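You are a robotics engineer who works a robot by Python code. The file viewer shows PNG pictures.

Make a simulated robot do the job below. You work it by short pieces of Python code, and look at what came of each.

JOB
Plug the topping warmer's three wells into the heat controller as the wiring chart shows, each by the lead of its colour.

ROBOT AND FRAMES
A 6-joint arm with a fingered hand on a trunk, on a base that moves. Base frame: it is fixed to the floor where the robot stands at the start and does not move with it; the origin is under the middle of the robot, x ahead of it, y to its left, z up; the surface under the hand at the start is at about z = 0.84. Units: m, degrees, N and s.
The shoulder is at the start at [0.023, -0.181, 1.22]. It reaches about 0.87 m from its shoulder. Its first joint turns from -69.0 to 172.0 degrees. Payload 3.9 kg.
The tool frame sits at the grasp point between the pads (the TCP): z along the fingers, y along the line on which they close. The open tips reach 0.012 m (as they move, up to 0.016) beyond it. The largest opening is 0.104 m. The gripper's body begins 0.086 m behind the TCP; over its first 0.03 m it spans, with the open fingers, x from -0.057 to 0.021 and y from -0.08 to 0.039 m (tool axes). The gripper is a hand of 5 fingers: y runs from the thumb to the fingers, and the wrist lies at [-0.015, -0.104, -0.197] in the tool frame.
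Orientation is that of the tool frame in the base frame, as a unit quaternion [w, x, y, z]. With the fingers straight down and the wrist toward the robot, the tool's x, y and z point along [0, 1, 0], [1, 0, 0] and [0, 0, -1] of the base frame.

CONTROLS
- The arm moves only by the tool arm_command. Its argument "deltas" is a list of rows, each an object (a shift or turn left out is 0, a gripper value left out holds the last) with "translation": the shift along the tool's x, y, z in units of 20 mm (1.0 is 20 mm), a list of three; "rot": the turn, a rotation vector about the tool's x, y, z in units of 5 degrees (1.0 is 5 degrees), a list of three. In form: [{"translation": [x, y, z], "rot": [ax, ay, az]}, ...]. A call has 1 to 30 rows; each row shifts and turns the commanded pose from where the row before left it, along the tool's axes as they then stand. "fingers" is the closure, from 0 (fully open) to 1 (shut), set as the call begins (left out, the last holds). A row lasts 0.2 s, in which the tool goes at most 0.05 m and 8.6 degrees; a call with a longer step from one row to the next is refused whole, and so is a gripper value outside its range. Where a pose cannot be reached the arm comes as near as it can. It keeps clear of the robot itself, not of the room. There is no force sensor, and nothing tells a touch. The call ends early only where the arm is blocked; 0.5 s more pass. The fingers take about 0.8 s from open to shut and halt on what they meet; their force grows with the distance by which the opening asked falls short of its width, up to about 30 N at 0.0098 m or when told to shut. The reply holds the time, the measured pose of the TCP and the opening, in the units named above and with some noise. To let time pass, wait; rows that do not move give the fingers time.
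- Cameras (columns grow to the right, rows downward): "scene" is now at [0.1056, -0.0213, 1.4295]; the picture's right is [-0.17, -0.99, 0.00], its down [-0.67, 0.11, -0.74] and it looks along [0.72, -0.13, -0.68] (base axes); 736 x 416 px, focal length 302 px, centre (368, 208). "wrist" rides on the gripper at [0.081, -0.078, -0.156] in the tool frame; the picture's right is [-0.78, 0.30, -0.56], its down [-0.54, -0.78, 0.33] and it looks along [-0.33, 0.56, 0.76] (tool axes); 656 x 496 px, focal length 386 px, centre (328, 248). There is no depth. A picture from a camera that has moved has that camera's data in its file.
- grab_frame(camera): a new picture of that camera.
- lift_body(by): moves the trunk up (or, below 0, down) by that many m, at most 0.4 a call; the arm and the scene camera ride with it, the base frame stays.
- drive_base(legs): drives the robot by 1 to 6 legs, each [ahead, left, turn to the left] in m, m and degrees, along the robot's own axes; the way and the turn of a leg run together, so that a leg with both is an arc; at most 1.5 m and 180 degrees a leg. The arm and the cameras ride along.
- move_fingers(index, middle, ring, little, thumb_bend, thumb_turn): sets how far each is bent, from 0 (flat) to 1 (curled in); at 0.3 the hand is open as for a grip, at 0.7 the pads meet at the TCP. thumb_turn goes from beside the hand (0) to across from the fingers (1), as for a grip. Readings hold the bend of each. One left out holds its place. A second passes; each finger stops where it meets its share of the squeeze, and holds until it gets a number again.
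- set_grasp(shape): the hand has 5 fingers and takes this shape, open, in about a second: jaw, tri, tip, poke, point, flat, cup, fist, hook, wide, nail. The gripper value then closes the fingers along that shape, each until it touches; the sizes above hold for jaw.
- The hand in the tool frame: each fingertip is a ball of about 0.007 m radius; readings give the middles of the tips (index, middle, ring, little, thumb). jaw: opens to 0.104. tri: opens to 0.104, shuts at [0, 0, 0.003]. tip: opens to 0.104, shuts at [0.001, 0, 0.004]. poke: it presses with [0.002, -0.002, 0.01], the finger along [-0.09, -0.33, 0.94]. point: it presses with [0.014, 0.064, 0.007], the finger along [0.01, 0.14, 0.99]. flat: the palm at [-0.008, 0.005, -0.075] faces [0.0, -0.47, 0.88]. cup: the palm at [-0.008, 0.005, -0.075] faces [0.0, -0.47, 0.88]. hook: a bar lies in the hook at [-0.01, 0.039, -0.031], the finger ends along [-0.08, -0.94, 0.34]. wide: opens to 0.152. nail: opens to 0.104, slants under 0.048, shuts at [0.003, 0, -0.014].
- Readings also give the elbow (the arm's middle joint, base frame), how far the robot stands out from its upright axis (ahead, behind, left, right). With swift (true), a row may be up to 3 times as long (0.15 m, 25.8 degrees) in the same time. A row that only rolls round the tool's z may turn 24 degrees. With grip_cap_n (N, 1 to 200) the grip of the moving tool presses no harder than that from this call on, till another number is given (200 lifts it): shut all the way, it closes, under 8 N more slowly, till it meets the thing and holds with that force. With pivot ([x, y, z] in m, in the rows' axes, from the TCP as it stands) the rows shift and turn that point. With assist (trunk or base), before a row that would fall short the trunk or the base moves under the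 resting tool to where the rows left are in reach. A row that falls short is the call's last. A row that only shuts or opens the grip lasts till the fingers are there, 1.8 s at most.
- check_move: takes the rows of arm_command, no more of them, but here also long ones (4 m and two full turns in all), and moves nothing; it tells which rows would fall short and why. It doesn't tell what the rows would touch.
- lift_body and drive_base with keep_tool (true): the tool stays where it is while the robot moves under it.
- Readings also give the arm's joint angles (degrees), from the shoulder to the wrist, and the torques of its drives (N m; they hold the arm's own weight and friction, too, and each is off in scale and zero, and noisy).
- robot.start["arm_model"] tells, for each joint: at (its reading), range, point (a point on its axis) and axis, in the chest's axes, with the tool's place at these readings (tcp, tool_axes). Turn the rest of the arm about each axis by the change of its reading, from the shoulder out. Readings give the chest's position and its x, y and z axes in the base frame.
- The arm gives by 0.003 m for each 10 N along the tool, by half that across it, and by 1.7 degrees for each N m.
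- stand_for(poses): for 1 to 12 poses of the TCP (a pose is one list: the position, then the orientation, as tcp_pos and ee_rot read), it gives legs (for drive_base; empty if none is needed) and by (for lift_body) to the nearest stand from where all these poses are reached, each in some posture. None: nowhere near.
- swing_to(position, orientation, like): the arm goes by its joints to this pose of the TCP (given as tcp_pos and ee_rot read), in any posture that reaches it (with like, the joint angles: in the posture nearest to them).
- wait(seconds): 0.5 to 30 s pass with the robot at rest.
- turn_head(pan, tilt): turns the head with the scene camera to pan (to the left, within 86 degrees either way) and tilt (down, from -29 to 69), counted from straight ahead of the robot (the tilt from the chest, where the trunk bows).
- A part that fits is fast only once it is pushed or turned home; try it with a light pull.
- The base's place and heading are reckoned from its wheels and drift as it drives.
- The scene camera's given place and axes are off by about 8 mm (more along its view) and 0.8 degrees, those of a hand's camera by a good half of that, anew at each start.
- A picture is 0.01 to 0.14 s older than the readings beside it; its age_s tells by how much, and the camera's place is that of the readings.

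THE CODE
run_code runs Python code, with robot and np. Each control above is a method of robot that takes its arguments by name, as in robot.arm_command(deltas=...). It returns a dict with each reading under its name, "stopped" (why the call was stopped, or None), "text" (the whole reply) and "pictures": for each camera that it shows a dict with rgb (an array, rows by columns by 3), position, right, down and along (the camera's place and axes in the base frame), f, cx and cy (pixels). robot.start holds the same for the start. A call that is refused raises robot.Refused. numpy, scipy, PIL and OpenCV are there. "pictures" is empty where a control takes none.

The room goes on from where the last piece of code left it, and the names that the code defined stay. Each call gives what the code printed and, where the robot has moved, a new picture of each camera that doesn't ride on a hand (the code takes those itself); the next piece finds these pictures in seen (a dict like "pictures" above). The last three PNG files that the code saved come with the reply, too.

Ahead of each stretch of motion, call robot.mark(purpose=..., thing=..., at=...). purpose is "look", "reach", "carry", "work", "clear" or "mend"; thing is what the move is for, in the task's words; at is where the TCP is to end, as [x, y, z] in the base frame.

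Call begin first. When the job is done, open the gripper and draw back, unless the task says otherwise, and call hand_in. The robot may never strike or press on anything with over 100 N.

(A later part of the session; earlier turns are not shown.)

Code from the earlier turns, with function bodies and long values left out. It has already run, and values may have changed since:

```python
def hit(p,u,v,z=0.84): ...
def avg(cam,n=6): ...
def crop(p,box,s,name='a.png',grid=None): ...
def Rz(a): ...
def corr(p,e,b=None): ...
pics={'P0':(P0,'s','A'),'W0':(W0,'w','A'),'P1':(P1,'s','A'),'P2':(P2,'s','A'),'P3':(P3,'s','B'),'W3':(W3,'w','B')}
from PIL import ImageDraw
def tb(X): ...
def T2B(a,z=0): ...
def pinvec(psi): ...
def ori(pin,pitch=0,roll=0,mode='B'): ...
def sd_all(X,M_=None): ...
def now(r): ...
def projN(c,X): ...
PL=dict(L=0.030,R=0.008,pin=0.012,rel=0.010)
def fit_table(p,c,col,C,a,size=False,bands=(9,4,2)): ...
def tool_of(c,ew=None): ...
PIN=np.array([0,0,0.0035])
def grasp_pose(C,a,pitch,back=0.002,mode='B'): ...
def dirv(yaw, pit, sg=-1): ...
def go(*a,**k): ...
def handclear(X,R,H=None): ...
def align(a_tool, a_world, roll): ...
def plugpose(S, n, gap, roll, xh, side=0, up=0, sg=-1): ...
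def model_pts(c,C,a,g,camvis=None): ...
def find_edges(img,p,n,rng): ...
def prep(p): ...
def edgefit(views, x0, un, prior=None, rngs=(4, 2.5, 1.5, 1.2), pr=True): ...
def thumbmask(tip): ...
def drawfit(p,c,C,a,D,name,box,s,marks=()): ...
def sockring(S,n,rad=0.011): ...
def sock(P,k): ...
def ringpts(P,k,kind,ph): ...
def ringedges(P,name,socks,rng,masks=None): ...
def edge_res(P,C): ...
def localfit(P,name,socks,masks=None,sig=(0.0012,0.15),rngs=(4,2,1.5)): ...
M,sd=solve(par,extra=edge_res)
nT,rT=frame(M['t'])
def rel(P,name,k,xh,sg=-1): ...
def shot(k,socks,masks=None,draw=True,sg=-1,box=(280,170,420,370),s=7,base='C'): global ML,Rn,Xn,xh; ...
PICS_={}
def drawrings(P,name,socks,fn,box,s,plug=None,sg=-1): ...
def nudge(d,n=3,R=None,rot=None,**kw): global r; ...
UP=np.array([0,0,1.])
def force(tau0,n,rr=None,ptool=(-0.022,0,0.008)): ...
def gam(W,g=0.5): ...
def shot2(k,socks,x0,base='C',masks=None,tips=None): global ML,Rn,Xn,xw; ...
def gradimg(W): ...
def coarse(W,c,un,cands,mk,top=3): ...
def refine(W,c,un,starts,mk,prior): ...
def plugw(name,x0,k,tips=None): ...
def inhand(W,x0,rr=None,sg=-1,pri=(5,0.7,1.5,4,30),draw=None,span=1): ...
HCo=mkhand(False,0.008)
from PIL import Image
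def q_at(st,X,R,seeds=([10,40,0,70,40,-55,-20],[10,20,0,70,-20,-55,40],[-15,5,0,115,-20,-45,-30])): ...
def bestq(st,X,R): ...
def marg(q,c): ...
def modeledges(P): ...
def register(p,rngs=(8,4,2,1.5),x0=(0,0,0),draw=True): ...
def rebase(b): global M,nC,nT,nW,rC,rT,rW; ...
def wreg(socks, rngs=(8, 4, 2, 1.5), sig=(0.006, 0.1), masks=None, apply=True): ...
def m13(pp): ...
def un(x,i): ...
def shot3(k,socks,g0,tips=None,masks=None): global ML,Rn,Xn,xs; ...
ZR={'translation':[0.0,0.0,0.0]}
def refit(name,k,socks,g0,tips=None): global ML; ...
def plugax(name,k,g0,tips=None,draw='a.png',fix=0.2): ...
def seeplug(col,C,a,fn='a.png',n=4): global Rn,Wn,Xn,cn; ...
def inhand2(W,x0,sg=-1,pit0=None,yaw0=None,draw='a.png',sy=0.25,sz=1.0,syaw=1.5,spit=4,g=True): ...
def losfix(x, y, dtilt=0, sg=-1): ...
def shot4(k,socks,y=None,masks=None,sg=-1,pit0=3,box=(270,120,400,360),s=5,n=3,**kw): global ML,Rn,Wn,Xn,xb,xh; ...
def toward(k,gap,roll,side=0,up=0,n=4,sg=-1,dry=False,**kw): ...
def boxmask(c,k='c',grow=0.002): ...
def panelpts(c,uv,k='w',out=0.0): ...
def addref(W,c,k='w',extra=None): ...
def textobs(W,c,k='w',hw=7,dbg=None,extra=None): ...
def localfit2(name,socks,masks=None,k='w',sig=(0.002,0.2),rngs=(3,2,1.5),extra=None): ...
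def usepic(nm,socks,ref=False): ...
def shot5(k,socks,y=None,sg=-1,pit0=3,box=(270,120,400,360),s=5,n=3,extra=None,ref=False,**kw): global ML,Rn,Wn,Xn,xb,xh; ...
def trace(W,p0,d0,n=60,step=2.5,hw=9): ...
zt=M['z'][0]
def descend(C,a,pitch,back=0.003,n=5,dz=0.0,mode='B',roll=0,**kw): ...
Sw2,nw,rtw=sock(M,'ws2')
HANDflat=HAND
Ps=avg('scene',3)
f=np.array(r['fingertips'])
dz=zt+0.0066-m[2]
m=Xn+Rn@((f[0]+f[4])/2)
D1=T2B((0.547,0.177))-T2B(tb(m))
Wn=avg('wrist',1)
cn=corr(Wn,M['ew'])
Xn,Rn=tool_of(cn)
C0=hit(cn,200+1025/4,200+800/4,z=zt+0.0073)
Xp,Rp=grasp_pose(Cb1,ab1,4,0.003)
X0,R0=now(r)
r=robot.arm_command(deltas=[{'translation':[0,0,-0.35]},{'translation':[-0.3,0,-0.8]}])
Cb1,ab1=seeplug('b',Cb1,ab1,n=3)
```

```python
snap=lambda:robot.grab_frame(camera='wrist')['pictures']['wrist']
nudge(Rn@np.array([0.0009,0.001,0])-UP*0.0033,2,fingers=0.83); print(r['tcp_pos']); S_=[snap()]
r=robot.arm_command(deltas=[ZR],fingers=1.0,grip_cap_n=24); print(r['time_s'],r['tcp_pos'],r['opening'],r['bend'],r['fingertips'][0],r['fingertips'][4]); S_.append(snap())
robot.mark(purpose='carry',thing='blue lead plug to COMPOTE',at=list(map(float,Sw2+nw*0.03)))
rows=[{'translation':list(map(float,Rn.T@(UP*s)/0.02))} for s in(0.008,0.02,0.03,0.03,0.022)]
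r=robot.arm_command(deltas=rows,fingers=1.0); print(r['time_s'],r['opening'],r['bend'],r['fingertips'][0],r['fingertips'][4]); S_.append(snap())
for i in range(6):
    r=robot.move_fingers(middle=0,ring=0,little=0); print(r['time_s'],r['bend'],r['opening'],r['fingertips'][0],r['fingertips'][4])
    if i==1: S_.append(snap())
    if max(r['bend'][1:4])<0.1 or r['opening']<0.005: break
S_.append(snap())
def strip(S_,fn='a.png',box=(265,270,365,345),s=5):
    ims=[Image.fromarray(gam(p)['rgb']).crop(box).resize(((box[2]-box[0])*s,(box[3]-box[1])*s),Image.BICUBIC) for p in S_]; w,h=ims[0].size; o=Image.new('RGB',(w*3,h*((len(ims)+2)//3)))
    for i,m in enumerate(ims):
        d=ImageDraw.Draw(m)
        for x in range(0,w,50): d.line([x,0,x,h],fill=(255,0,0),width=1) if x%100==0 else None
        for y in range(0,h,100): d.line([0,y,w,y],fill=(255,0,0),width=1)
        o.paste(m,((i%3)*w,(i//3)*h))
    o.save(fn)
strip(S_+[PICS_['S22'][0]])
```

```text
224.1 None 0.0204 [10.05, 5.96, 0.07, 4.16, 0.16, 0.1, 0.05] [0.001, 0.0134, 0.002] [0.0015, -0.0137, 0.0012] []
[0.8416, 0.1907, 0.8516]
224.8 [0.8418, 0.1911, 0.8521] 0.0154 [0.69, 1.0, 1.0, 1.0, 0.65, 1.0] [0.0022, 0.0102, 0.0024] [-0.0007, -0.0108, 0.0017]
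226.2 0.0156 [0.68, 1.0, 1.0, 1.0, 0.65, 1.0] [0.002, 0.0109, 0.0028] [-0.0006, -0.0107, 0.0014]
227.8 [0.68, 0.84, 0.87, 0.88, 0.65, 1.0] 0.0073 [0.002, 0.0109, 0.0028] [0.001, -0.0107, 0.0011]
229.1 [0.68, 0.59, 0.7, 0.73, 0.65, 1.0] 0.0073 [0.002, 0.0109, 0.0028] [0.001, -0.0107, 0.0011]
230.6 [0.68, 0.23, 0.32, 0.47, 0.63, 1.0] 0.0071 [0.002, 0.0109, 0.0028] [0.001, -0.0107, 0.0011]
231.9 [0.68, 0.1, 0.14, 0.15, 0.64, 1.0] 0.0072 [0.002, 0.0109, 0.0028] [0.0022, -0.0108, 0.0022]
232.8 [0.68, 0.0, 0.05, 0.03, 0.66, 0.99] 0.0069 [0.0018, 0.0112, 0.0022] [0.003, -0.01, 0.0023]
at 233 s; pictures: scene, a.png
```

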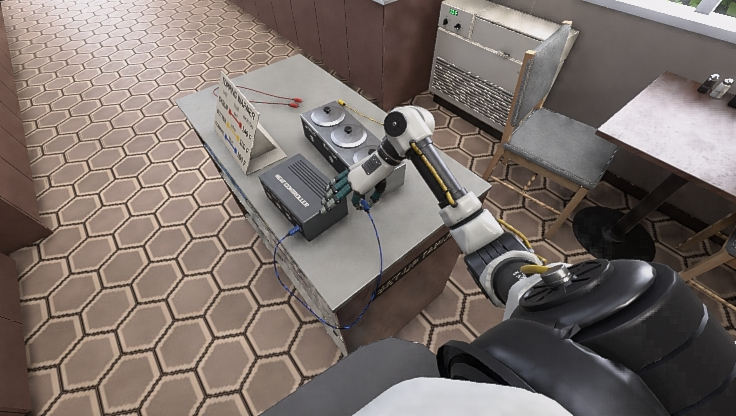

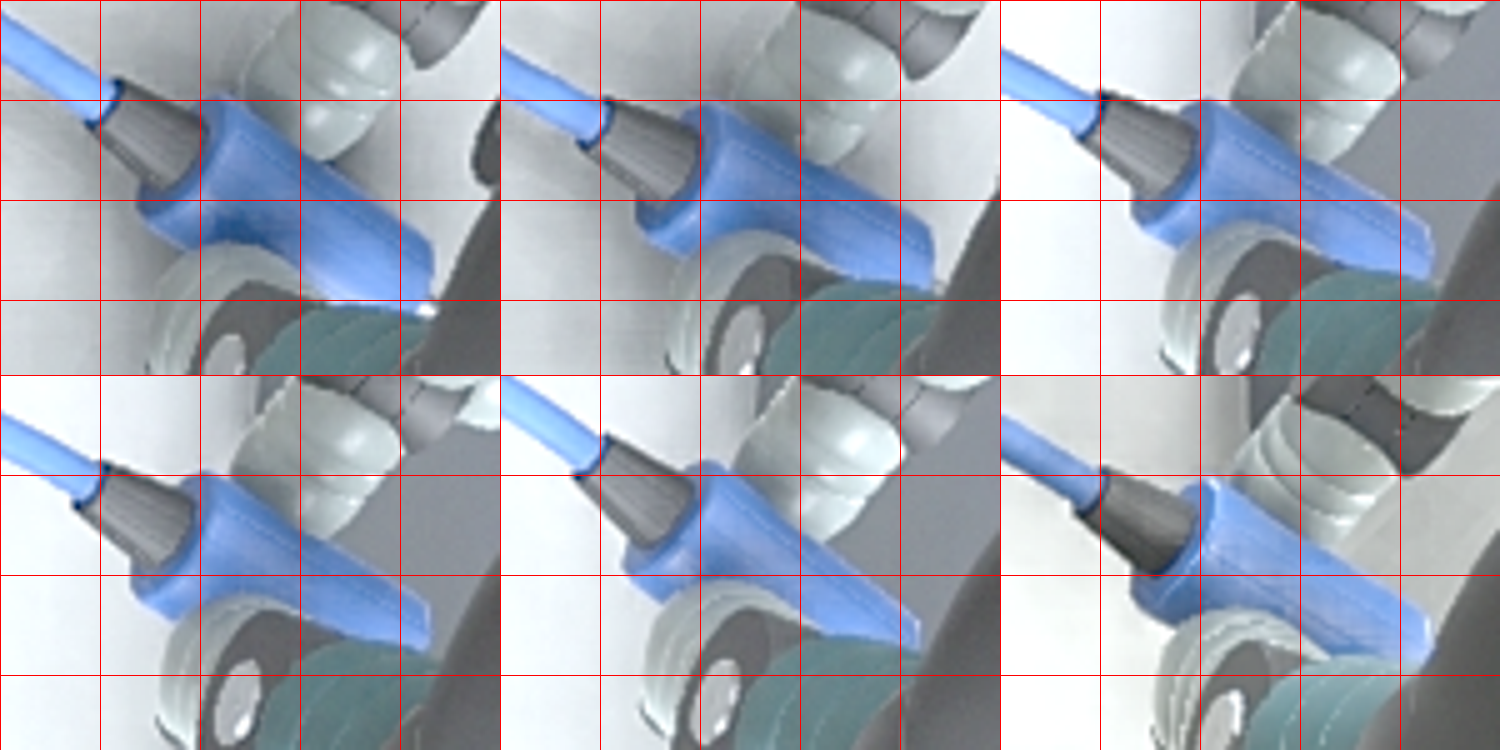

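```python
HAND=HANDflat; xb=np.array([-1.0,0.6,2.8,-3,2.])
Xt,Rt=plugpose(Sw2,nw,0.005,28,xb,side=0.002,up=0.078)
X0,R0=now(r)
X1,R1=plugpose(Sw2,Rz(38)@nw,0.0,12,xb,side=0.0,up=0.09); X1=T2B((0.375,0.212),X1[2])
go([(X1,R1),(Xt,Rt)],v=0.03,w=7.5); print(r['fingertips'])
Wn=snap(); strip([S_[-1],Wn],'w.png')
xh=np.array([-1.0,0.6,2.8,-5,2.])
shot5('ws2',['ws0','ws1','ws2'],sy=0.5,syaw=4,box=(230,190,400,450),s=4,ref=True,n=1)
```

```text
rows 13 ikerr 0.0 arm (0.106, 'warmer', 'wrist', 13) hand (0.023, 'warmer', 'thumb', 13) 
 qmin [  11.   11.    0.   95.   14. -100.  -69.] qmax [ 19.  31.   0. 102.  70. -41.  -6.] dqmax 9.0
{'stopped': None, 'time_s': 237.0, 'tcp_pos': [0.7818, 0.0687, 0.9612], 'ee_rot': [0.233, 0.96, -0.142, -0.064], 'opening': 0.0069, 'bend': [0.68, 0.0, 0.04, 0.01, 0.66, 0.99], 'joint angles': [11.7, 10.6, 0.0, 95.9, 13.2, -42.7, -6.1], 'joint torques': [9.84, 3.2, 0.18, 5.49, -0.89, 1.09, 0.04], 'chest position': [1.2725, 0.5367, 1.3427]}
!! ["joints allow a turn about the tool's z of: [170.0, -160.0]"]
 err mm [ 0.6 -1.6  0.8] deg [0.23 0.01 0.01]
[[0.0024, 0.0115, 0.0029], [-0.0113, 0.1062, -0.0186], [-0.0322, 0.0936, -0.0214], [-0.0536, 0.0762, -0.0359], [0.0029, -0.0113, 0.0013]]
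in hand [-0.79 -0.    5.2  -6.45  3.21 -0.03] score 0.74 tip [-23.9  -2.6   6.5] pinch mid [2.6 0.1 2.1] yaw0 -2.5
S26 corr [-1.76 -1.67  0.71 -0.09  0.26  0.2 ] rms 0.42 [('ws0', 'o', 28), ('ws1', 'o', 12), ('ws2', 'o', 28), ('ws2', 'h', 8)] patches 98
tip: gap 7.5 right 1.5 up 74.9 | axis right 2.7 up -2.8 deg
at 237 s; pictures: scene, w.png, a.png, b.png
```

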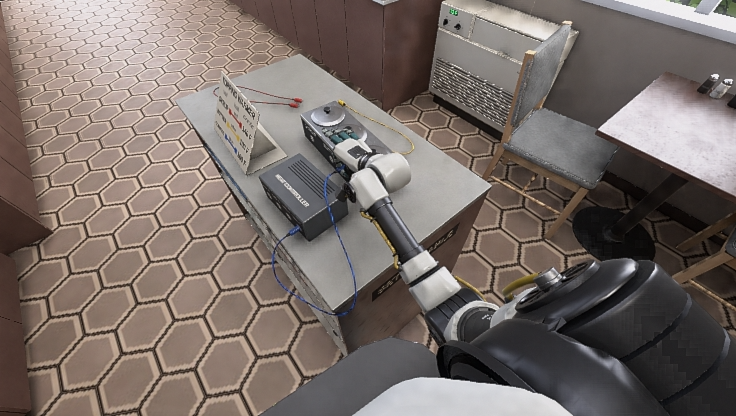

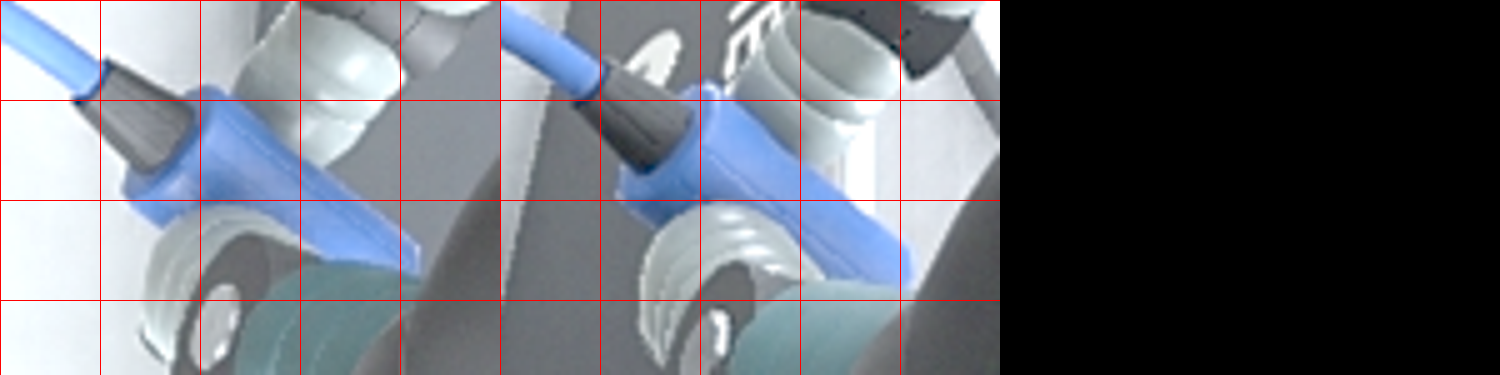

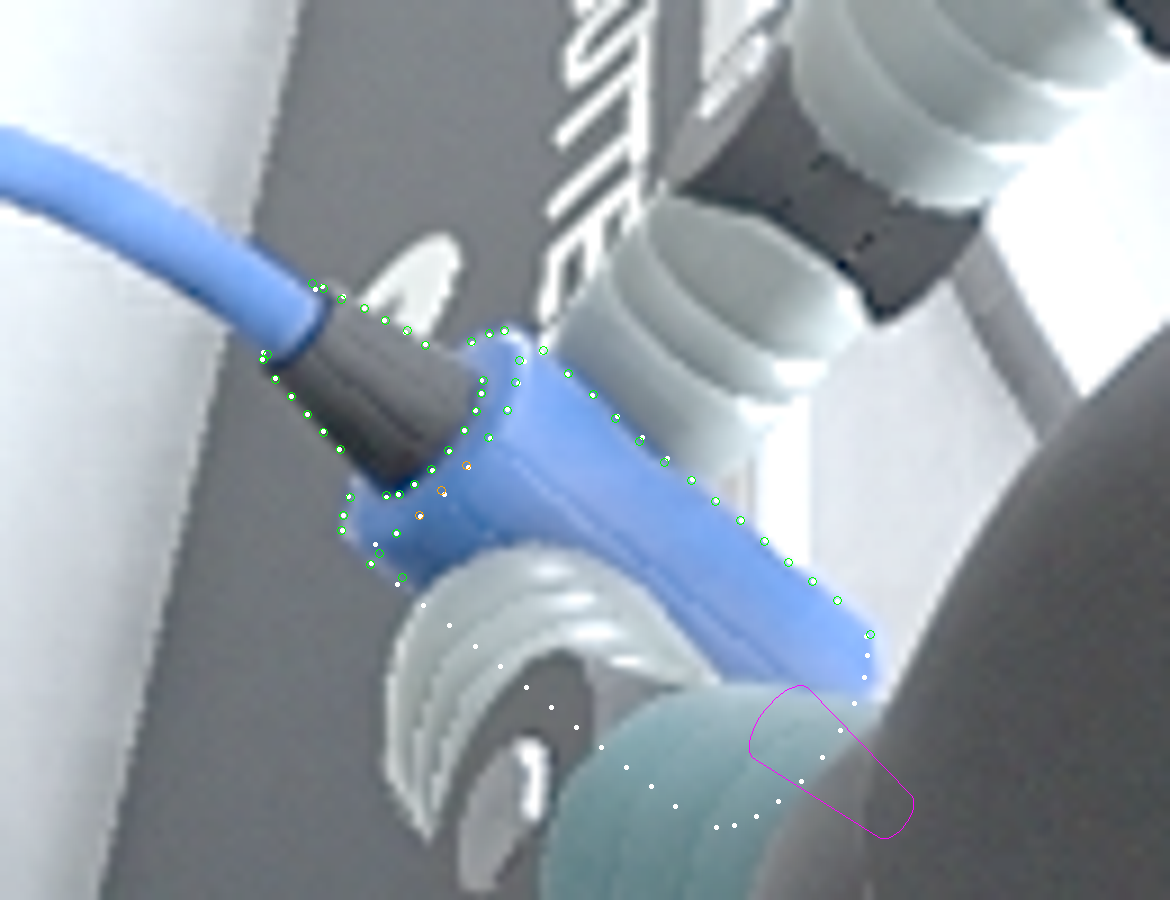

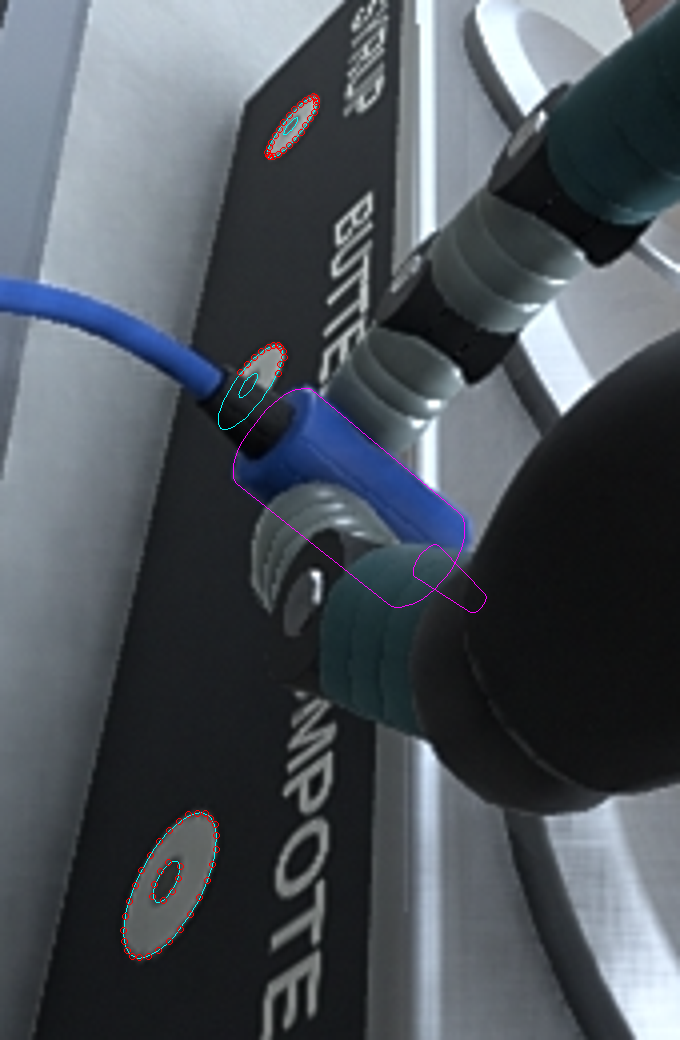

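```python
for yw,pt in((-3,3.2),(-4.5,4.5),(-6.5,3.2)):
    xx=np.r_[xb[:3],yw,pt]
    for gap in(0.003,-0.0105):
        X,R=plugpose(Sw2,nw,gap,28,xx); print(yw,pt,gap,{k:v for k,v in handclear(X,R).items() if v[1]<9})
nudge(-nw*0.003-UP*0.04-rtw*0.001,5)
S_=[snap()]
shot5('ws2',['ws0','ws1','ws2'],sy=0.5,syaw=4,spit=8,box=(230,150,400,410),s=4,ref=True,n=1)
```

```text
-3 3.2 0.003 {}
-3 3.2 -0.0105 {'index': ('warmer', 8), 'thumb': ('warmer', 0)}
-4.5 4.5 0.003 {}
-4.5 4.5 -0.0105 {'thumb': ('warmer', 1)}
-6.5 3.2 0.003 {}
-6.5 3.2 -0.0105 {'thumb': ('warmer', -2)}
238.7 None 0.0 [10.07, 3.02, 0.13, 5.09, -0.87, 1.18, -0.01] [0.0021, 0.0054, 0.0005] [0.0055, -0.0028, -0.001] []
in hand [ -1.97   1.89  -1.16 -21.5   -3.31  -0.16] score 0.32 tip [-23.6  -6.6  -2.5] pinch mid [ 3.8  1.3 -0.2] yaw0 -25.4
S27 corr [-0.99 -2.55 -0.09 -0.18  0.28  0.1 ] rms 0.37 [('ws0', 'o', 28), ('ws1', 'o', 14), ('ws2', 'o', 17), ('ws2', 'h', 8)] patches 109
tip: gap 7.5 right 7.1 up 40.9 | axis right 19.1 up -4.0 deg
at 239 s; pictures: scene, a.png, b.png
```

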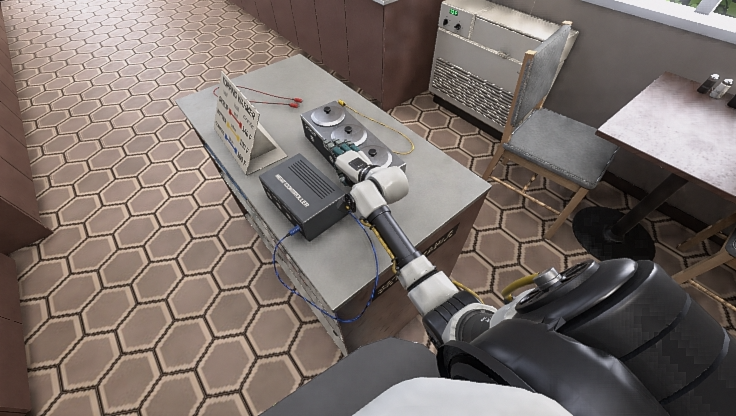

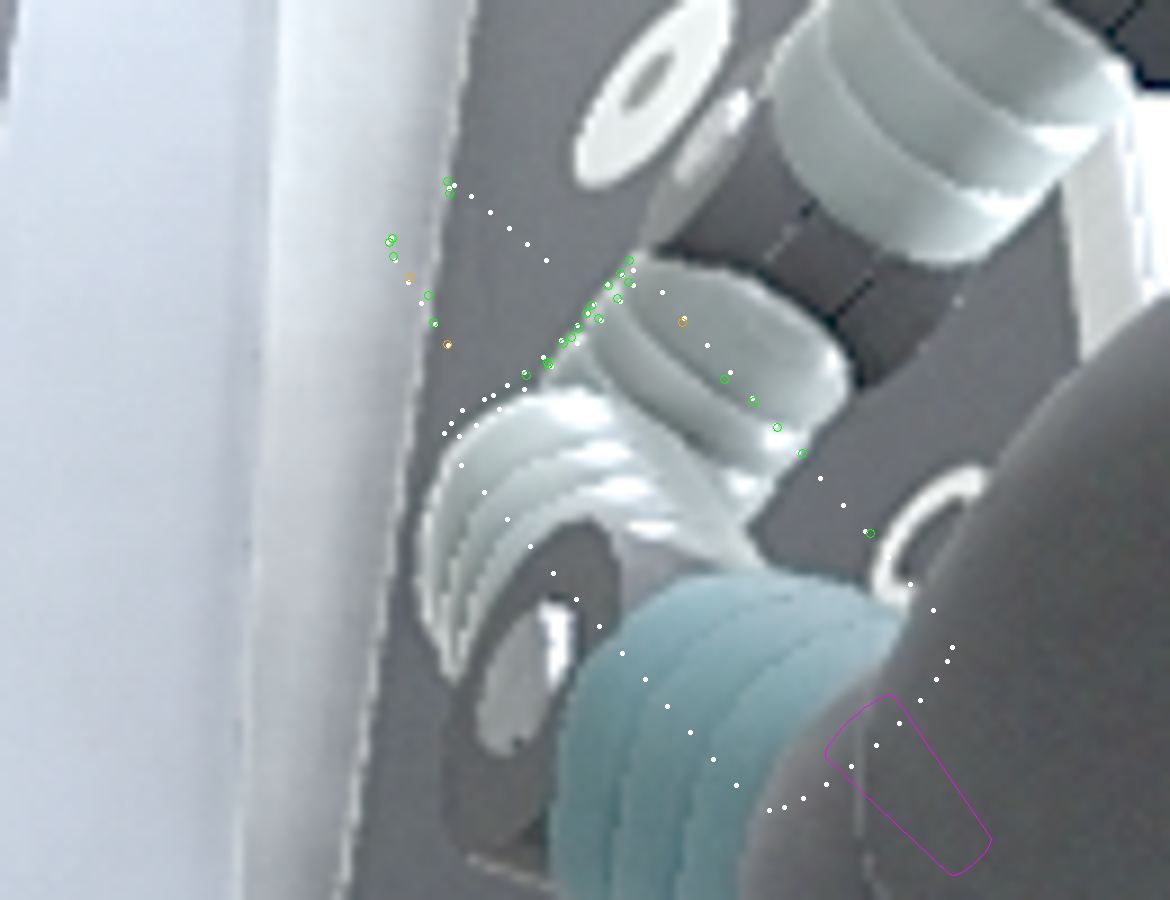

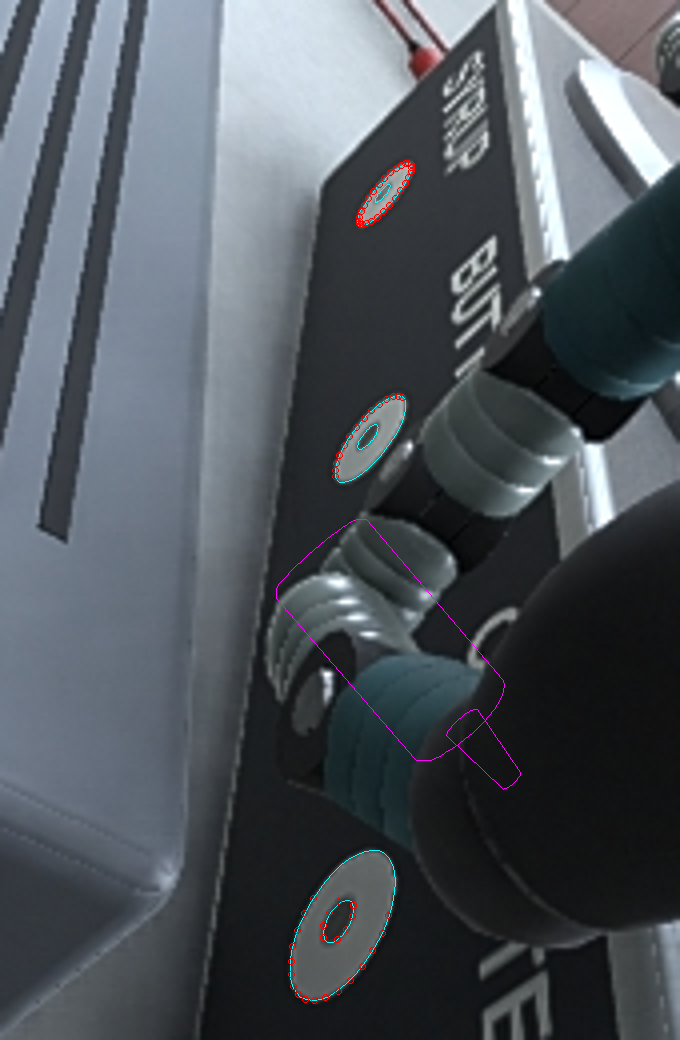

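```python
print(list(PICS_.keys()))
keys=[k for k in ['S1','S2','S3','S4','S5','S6','S7'] if k in PICS_]
L=[pics['T'][0],pics['Wd'][0],pics['We'][0]]+[PICS_[k][0] for k in keys[:6]]
strip(L,'a.png',box=(265,270,365,355))
Ps=avg('scene',2); crop(Ps,(230,150,470,350),5,'s.png')
```

```text
['S1', 'S2', 'S3', 'S4', 'S5', 'S6', 'S7', 'S8', 'S9', 'S10', 'S11', 'S12', 'S13', 'S14', 'S15', 'S16', 'S17', 'S18', 'S19', 'S20', 'S21', 'S22', 'S23', 'S24', 'S25', 'S26', 'S27']
Traceback (most recent call last):
  File "code148", line 5, in <module>
    strip(L,'a.png',box=(265,270,365,355))
    ~~~~~^^^^^^^^^^^^^^^^^^^^^^^^^^^^^^^^^
  File "code145", line 14, in strip
    ims=[Image.fromarray(gam(p)['rgb']).crop(box).resize(((box[2]-box[0])*s,(box[3]-box[1])*s),Image.BICUBIC) for p in S_]; w,h=ims[0].size; o=Image.new('RGB',(w*3,h*((len(ims)+2)//3)))
                         ~~~^^^
  File "code67", line 2, in gam
    def gam(W,g=0.5): a=W['rgb'].astype(float); q=dict(W); q['rgb']=np.clip((a/255)**g*255*1.25,0,255).astype(np.uint8); return q
                        ~^^^^^^^
KeyError: 'rgb'
at 239 s; pictures: none, as the robot has not moved
```

```python
L=[p for p in [pics['Wd'][0],pics['We'][0]]+[PICS_['S%d'%i][0] for i in range(1,8)] if 'rgb' in p]
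strip(L,'a.png',box=(265,270,365,355))
Ps=avg('scene',2); crop(Ps,(230,150,470,350),5,'s.png')
```

```text
at 239 s; pictures: a.png, s.png
```

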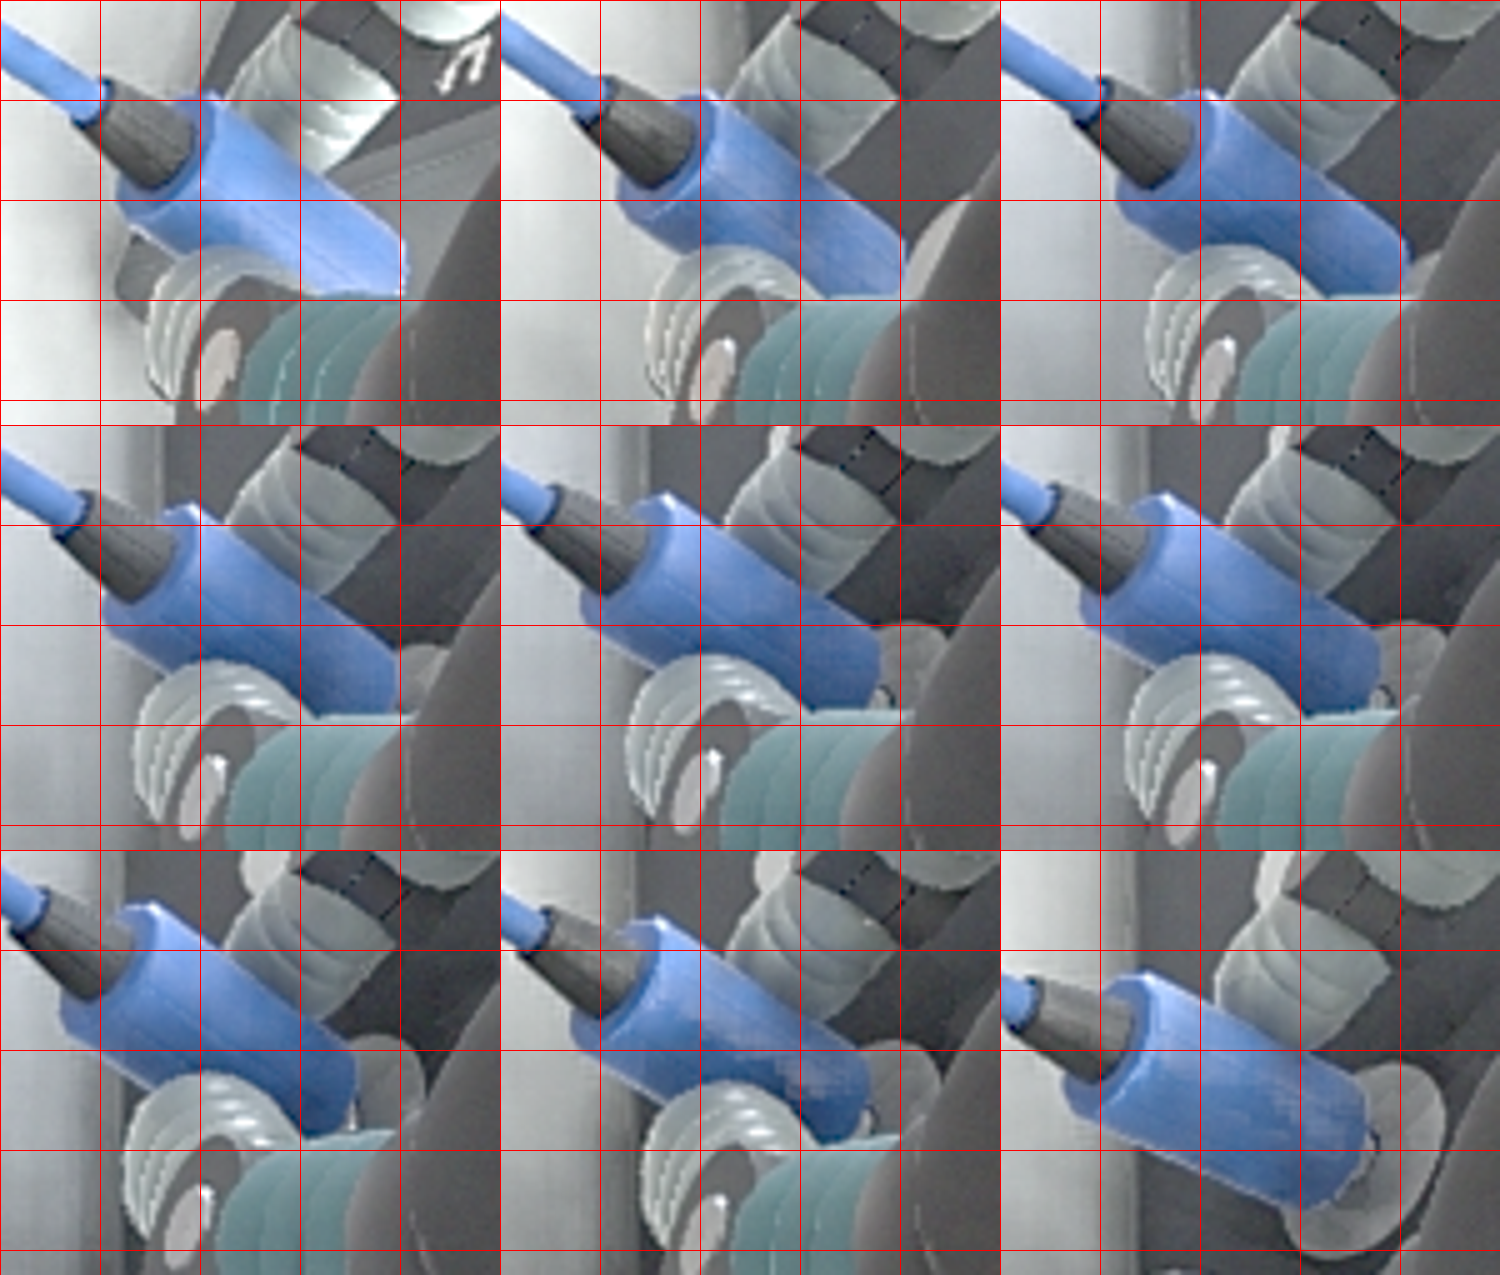

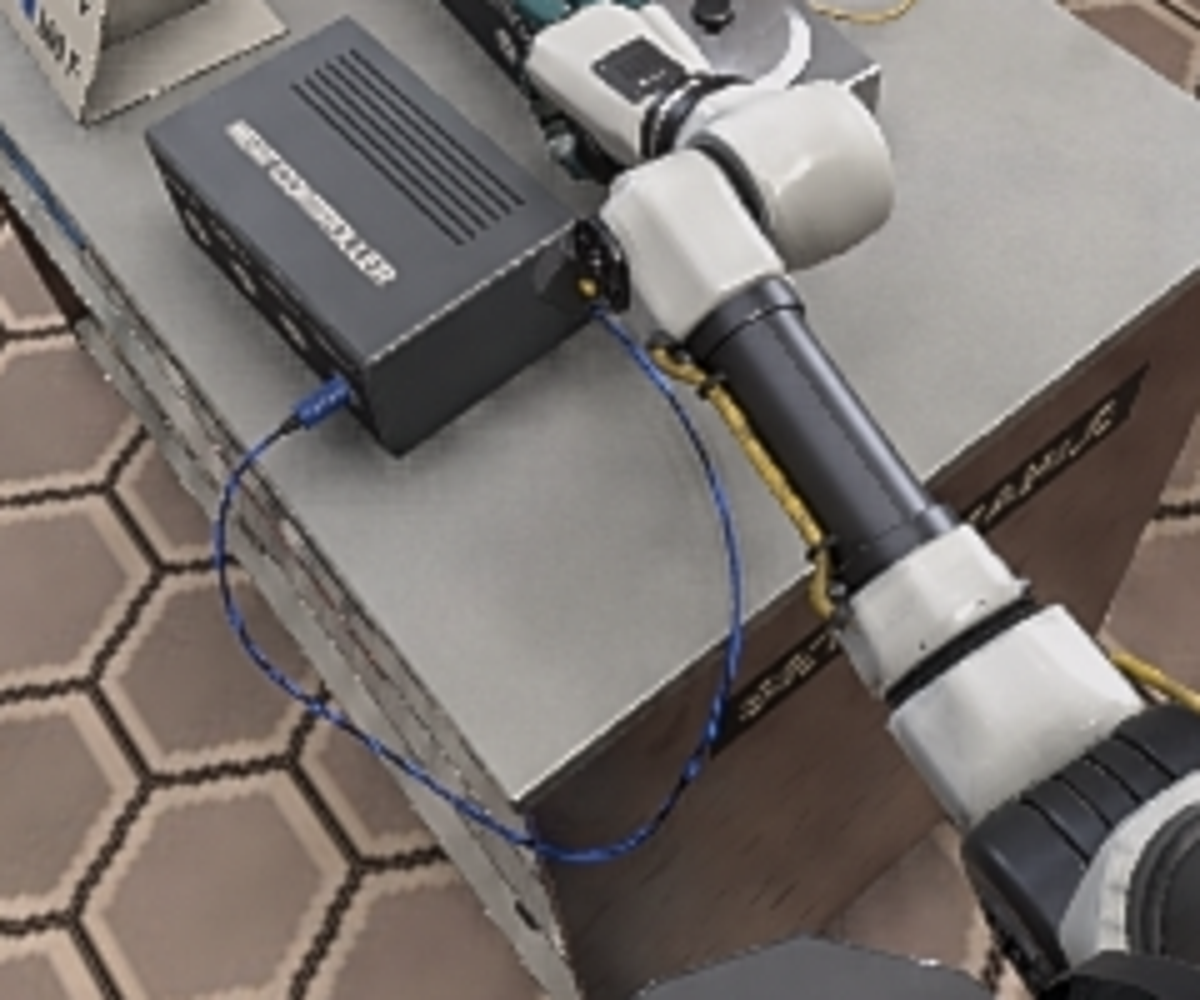

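```python
xx=np.array([-2.0,0,4.0,0,4.])
def slant(yaw,side,gap,up=0.002,roll=29,xx=xx):
    tipw=Sw2+nw*gap+rtw*side+UP*up; a=dirv(xx[3],xx[4]); R=align(a,Rz(yaw)@(-nw),roll); return tipw-R@(xx[:3]/1000+a*(PL['L']/2+PL['pin'])),R,tipw,Rz(yaw)@(-nw)
for side in(0.075,0.06,0.045,0.03,0.02,0.01,0.0):
    o=[]
    for yaw in(0,8,15,22,30,38):
        X,R,tp,a=slant(yaw,side,0.003); h=handclear(X,R,HANDflat); k=min(h,key=lambda k:h[k][1]); ce=tp-a*0.057
        o.append('%d:%s/%s %d c%d'%(yaw,k[:3],h[k][0][:4],h[k][1],sd_all(ce[None])['ctrl'][0]*1000))
    print(side,' | '.join(o))
print('push pose')
for pitch in(0,-4,-8,-12):
    for roll in(29,34,39):
        R=ori(-nw,pitch,roll); print(pitch,roll,[{k:(v[0][:4],v[1]) for k,v in handclear(Sw2+nw*b-R@PIN,R,HANDflat).items() if v[1]<8} for b in(0.043,0.032)])
```

```text
0.075 0:lit/lids 14 c11 | 8:lit/lids 15 c19 | 15:lit/lids 16 c25 | 22:lit/warm 17 c32 | 30:mid/ctrl 15 c40 | 38:mid/ctrl 13 c47
0.06 0:lit/lids 11 c1 | 8:lit/lids 14 c4 | 15:ind/ctrl 15 c11 | 22:ind/ctrl 15 c18 | 30:ind/ctrl 16 c25 | 38:mid/ctrl 13 c33
0.045 0:lit/lids 10 c2 | 8:lit/lids 14 c2 | 15:thu/warm 13 c3 | 22:thu/warm 10 c5 | 30:thu/warm 7 c12 | 38:thu/warm 5 c20
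0.03 0:lit/lids 11 c4 | 8:thu/warm 13 c4 | 15:thu/warm 9 c4 | 22:thu/warm 4 c6 | 30:thu/warm -1 c8 | 38:thu/warm -6 c12
0.02 0:lit/lids 13 c5 | 8:thu/warm 13 c5 | 15:thu/warm 7 c6 | 22:thu/warm 2 c7 | 30:thu/warm -5 c10 | 38:thu/warm -11 c13
0.01 0:thu/ctrl 10 c7 | 8:thu/warm 11 c6 | 15:thu/warm 4 c7 | 22:thu/warm -2 c8 | 30:thu/warm -8 c11 | 38:thu/warm -14 c14
0.0 0:thu/ctrl 7 c8 | 8:thu/warm 8 c7 | 15:thu/warm 0 c8 | 22:thu/warm -8 c9 | 30:thu/warm -15 c12 | 38:thu/warm -18 c16
push pose
0 29 [{'thumb': ('ctrl', -3)}, {}]
0 34 [{'thumb': ('ctrl', -3)}, {}]
0 39 [{'palm': ('warm', 6), 'thumb': ('ctrl', -2)}, {'palm': ('warm', 6)}]
-4 29 [{'thumb': ('ctrl', 1)}, {'little': ('lids', 5), 'ring': ('warm', 7)}]
-4 34 [{'thumb': ('ctrl', 2)}, {'little': ('lids', 5)}]
-4 39 [{'little': ('warm', 7), 'palm': ('warm', 2), 'thumb': ('ctrl', 2)}, {'little': ('lids', 5), 'palm': ('warm', 2)}]
-8 29 [{'little': ('warm', 4), 'ring': ('warm', 7), 'thumb': ('ctrl', 6)}, {'little': ('lids', 0), 'ring': ('warm', 5), 'thumb': ('warm', 7)}]
-8 34 [{'little': ('lids', 5), 'palm': ('warm', 4), 'thumb': ('ctrl', 6)}, {'little': ('lids', 0), 'palm': ('warm', 4)}]
-8 39 [{'little': ('warm', 4), 'palm': ('warm', -1), 'thumb': ('ctrl', 7)}, {'little': ('lids', 0), 'palm': ('warm', -1)}]
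-12 29 [{'little': ('lids', 0), 'palm': ('lids', 5), 'ring': ('warm', 4)}, {'little': ('lids', -5), 'palm': ('lids', 2), 'ring': ('warm', 3), 'thumb': ('warm', 1)}]
-12 34 [{'little': ('lids', 0), 'palm': ('warm', 1)}, {'little': ('lids', -5), 'palm': ('warm', 1), 'ring': ('lids', 6), 'thumb': ('warm', 2)}]
-12 39 [{'little': ('lids', 0), 'palm': ('warm', -5), 'ring': ('warm', 6)}, {'little': ('lids', -5), 'palm': ('warm', -5), 'ring': ('lids', 5), 'thumb': ('warm', 3)}]
at 239 s; pictures: none, as the robot has not moved
```

```python
cs_=corr(Ps,M['es']); cab=np.array([hit(cs_,230+u/5,150+v/5,z=zt+h) for u,v,h in[(600,312,.008),(655,375,.013),(700,450,.016),(725,520,.016),(738,600,.008)]]); print([tb(x).round(3).tolist() for x in cab])
Cc=cab[1]*0.5+cab[2]*0.5; ac=cab[1]-cab[2]; ac[2]=0; ac/=np.linalg.norm(ac); print(tb(Cc),np.degrees(np.arctan2(ac@rT,-ac@nT)))
Rc=ori(ac,4,0); Xc=Cc-Rc@PIN
robot.mark(purpose='mend',thing='cord of the blue lead',at=list(map(float,Xc)))
X0,R0=now(r); HAND=HANDflat
go([(X0+UP*0.03+rtw*0.008,R0),(X0+UP*0.052+rtw*0.03,ori(pinvec(-3),4,22))],v=0.025)
HAND=HCo
go([(T2B((0.39,0.212),0.972),ori(pinvec(-28),4,11)),(Xc+UP*0.065-rT*0.005,ori(Rz(-15)@ac,4,2)),(Xc+UP*0.018,Rc)],v=0.03,w=7.5,fingers=0.75,grip_cap_n=9)
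Wn=avg('wrist',3); cn=corr(Wn,M['ew']); Xn,Rn=tool_of(cn)
im=Image.fromarray(Wn['rgb']).resize((1312,992),Image.LANCZOS); d=ImageDraw.Draw(im)
for u,v in projN(cn,cab)*2: d.ellipse([u-3,v-3,u+3,v+3],fill='red')
im.save('w.png')
```

```text
[[0.364, 0.203], [0.421, 0.199], [0.475, 0.186], [0.515, 0.17], [0.55, 0.149]]
[0.4477 0.1923] -77.01455513586087
rows 3 ikerr 0.1 arm (0.072, 'warmer', 'wrist', 0) hand (0.016, 'warmer', 'thumb', 0) 
 qmin [ 10.  10.   0.  89.  15. -53.  -9.] qmax [ 11.  15.   0. 102.  19. -36.  -7.] dqmax 8.0
{'stopped': None, 'time_s': 240.3, 'tcp_pos': [0.7893, 0.097, 0.973], 'ee_rot': [0.19, 0.974, -0.109, -0.055], 'opening': 0.0, 'bend': [0.72, 0.0, 0.01, 0.01, 0.76, 0.99], 'joint angles': [9.7, 14.4, 0.0, 103.3, 18.1, -53.0, -7.5], 'joint torques': [9.93, 4.84, 0.15, 4.79, -0.69, 1.05, 0.04], 'chest position': [1.2724, 0.5369, 1.3427]}
!! ["joints allow a turn about the tool's z of: [160.0, -120.0]"]
 err mm [-0.1  1.5 -1.3] deg [-0.45  0.17  0.08]
rows 13 ikerr 0.1 arm (0.09, 'warmer', 'wrist', 13) hand (0.025, 'table', 'index', 13) 
 qmin [  8.  15.   0.  89.  19. -96. -79.] qmax [ 16.  30.   0. 108.  61. -52.  -8.] dqmax 9.0
{'stopped': None, 'time_s': 243.4, 'tcp_pos': [0.8554, 0.1974, 0.8811], 'ee_rot': [0.016, 0.858, 0.513, -0.025], 'opening': 0.0273, 'bend': [0.6, 0.93, 0.95, 0.96, 0.59, 1.0], 'joint angles': [16.1, 22.1, 0.0, 90.6, 58.7, -96.7, -77.0], 'joint torques': [9.96, 5.4, 0.29, 4.13, -0.09, 0.3, 0.0], 'chest position': [1.272, 0.5367, 1.3427]}
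!! ["joints allow a turn about the tool's z of: [100.0, -30.0]"]
 err mm [ 1.3 -1.   2.9] deg [ 0.48 -0.37 -0.19]
at 243 s; pictures: scene, w.png
```

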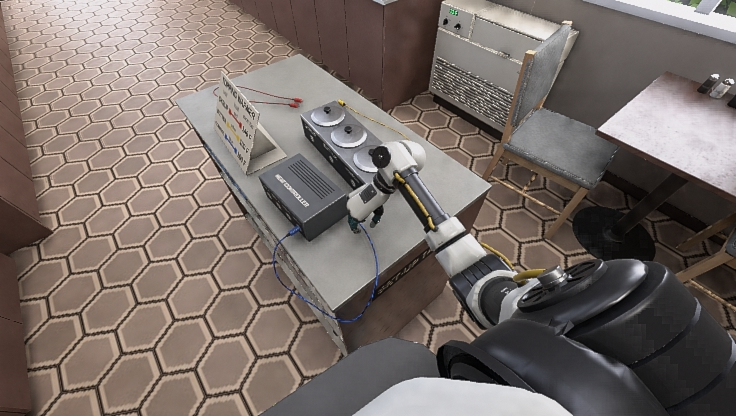

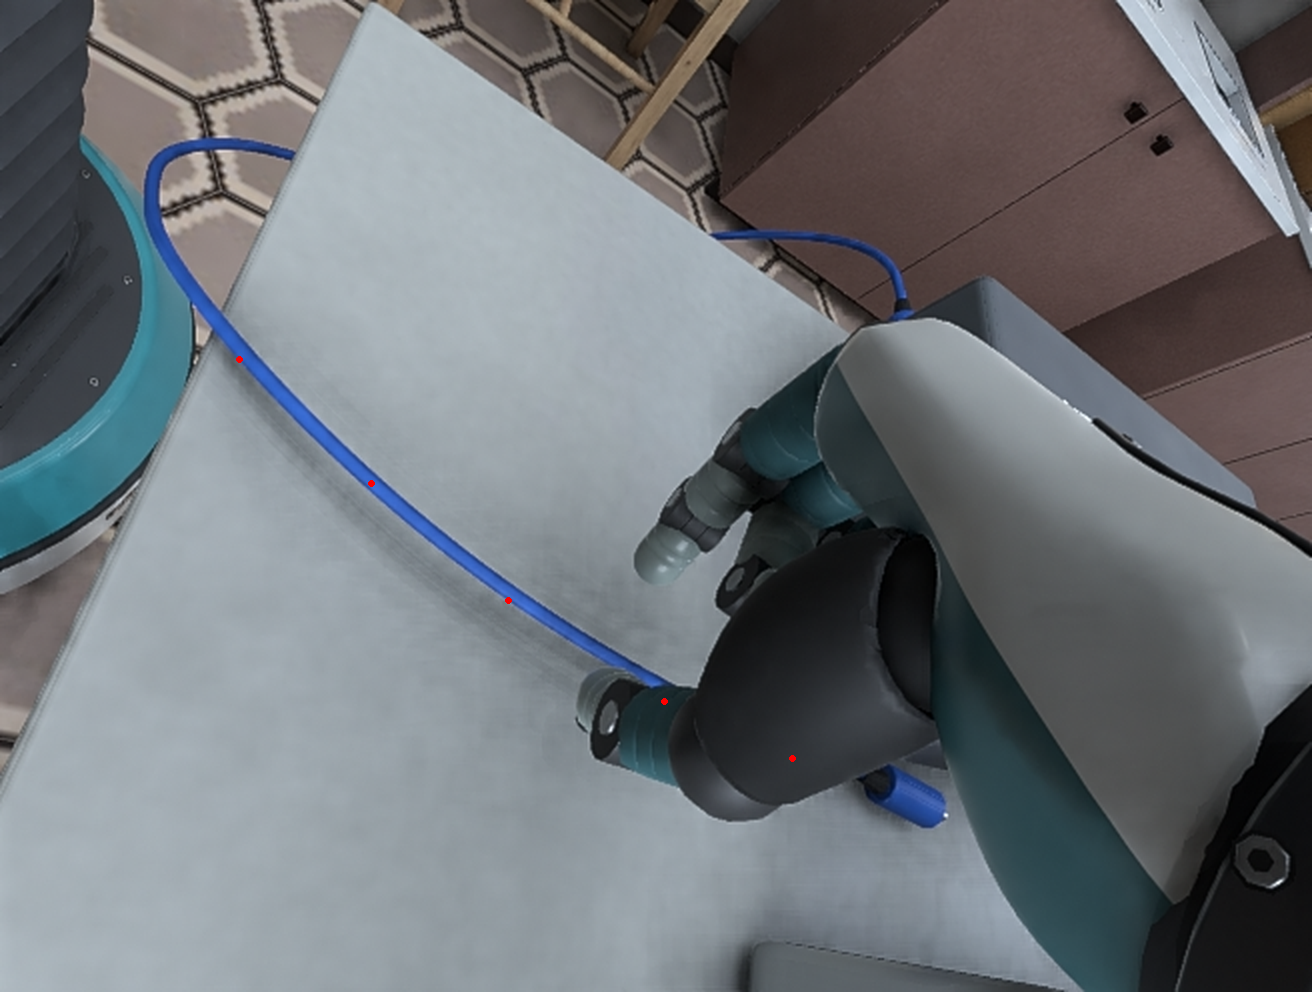

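```python
Cb=hit(cn,456,397,z=zt+0.0073); print('plug',tb(Cb))
T=trace(Wn,(332,342),(-1,-0.5),n=50,hw=6)
cp=np.array([hit(cn,u,v,z=zt+0.0145) for u,v,w in T[:40]]); rr_=np.array([tb(x) for x in cp]); print(rr_[::5].round(4).tolist())
i=np.abs(rr_[:,0]-0.433).argmin(); Cc=cp[i]; ac=cp[max(i-5,0)]-cp[i+6]; ac/=np.linalg.norm(ac); print(tb(Cc),np.degrees(np.arctan2(ac@rT,-ac@nT)))
Rc=ori(ac,4,0); h=handclear(Cc-Rc@PIN,Rc,HCo); print(h['little'],h['palm'],h['ring'])
assert min(h['little'][1],h['palm'][1],h['ring'][1])>=8
descend(Cc,ac,4,back=0,n=3,dz=0.0005)
r=robot.arm_command(deltas=[ZR],fingers=1.0,grip_cap_n=9); print(r['time_s'],r['opening'],r['fingertips'][0],r['fingertips'][4])
Wn=snap(); cn=corr(Wn,M['ew']); Xn,Rn=tool_of(cn); f=np.array(r['fingertips']); m=Xn+Rn@((f[0]+f[4])/2); print(tb(m),m[2]-zt)
dz=zt+0.0063-m[2]; X0,R0=now(r); D1=T2B((0.551,0.178))-T2B(tb(m))
go([(X0+UP*dz*0.6,R0),(X0+UP*dz,R0),(X0+UP*dz+D1*0.05,R0),(X0+UP*dz+D1,R0)],v=0.012,smooth=False)
Wn=avg('wrist',2); cn=corr(Wn,M['ew']); Xn,Rn=tool_of(cn); m=Xn+Rn@((f[0]+f[4])/2); print(tb(m),m[2]-zt); crop(Wn,(200,200,560,480),3,'a.png')
```

```text
plug [0.3018 0.2038]
[[0.4246, 0.195], [0.4322, 0.1929], [0.44, 0.1919], [0.4473, 0.1903], [0.4544, 0.1887], [0.4612, 0.187], [0.4679, 0.1852], [0.4743, 0.1834]]
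[0.4337 0.1926] -78.62800838817657
('ctrl', 17) ('ctrl', 21) ('ctrl', 30)
move [ -7.8 -13.  -19.6] [-0.6  0.5  1.8]
244.5 None 0.0273 [10.87, 5.2, 0.07, 4.36, 0.08, 0.11, 0.01] [0.0006, 0.0199, 0.0044] [-0.0008, -0.0217, 0.0033] []
246.2 0.0 [0.0004, 0.0075, 0.0051] [0.0, -0.0088, 0.0033]
[0.435  0.1944] 0.011809972730667417
rows 13 ikerr 0.1 arm (0.061, 'warmer', 'wrist', 1) hand (-0.0, 'table', 'index', 2) 
 qmin [ -5.  20.   0.  80.  56. -95. -85.] qmax [ 20.  31.   0. 107.  66. -87. -76.] dqmax 3.0
{'stopped': None, 'time_s': 249.9, 'tcp_pos': [0.8925, 0.2942, 0.8526], 'ee_rot': [0.018, 0.849, 0.527, -0.032], 'opening': 0.0, 'bend': [0.67, 1.0, 1.0, 1.0, 0.7, 1.0], 'joint angles': [-4.8, 30.8, 0.0, 108.0, 65.8, -87.2, -75.3], 'joint torques': [5.9, 7.8, 0.23, 4.16, 0.0, 0.32, 0.02], 'chest position': [1.273, 0.5374, 1.3416]}
!! ["joints allow a turn about the tool's z of: [100.0, -30.0]"]
 err mm [ 0.9  1.1 -0.6] deg [ 0. -0.  0.]
[0.5494 0.1798] 0.006004084637384444
at 250 s; pictures: scene, a.png
```

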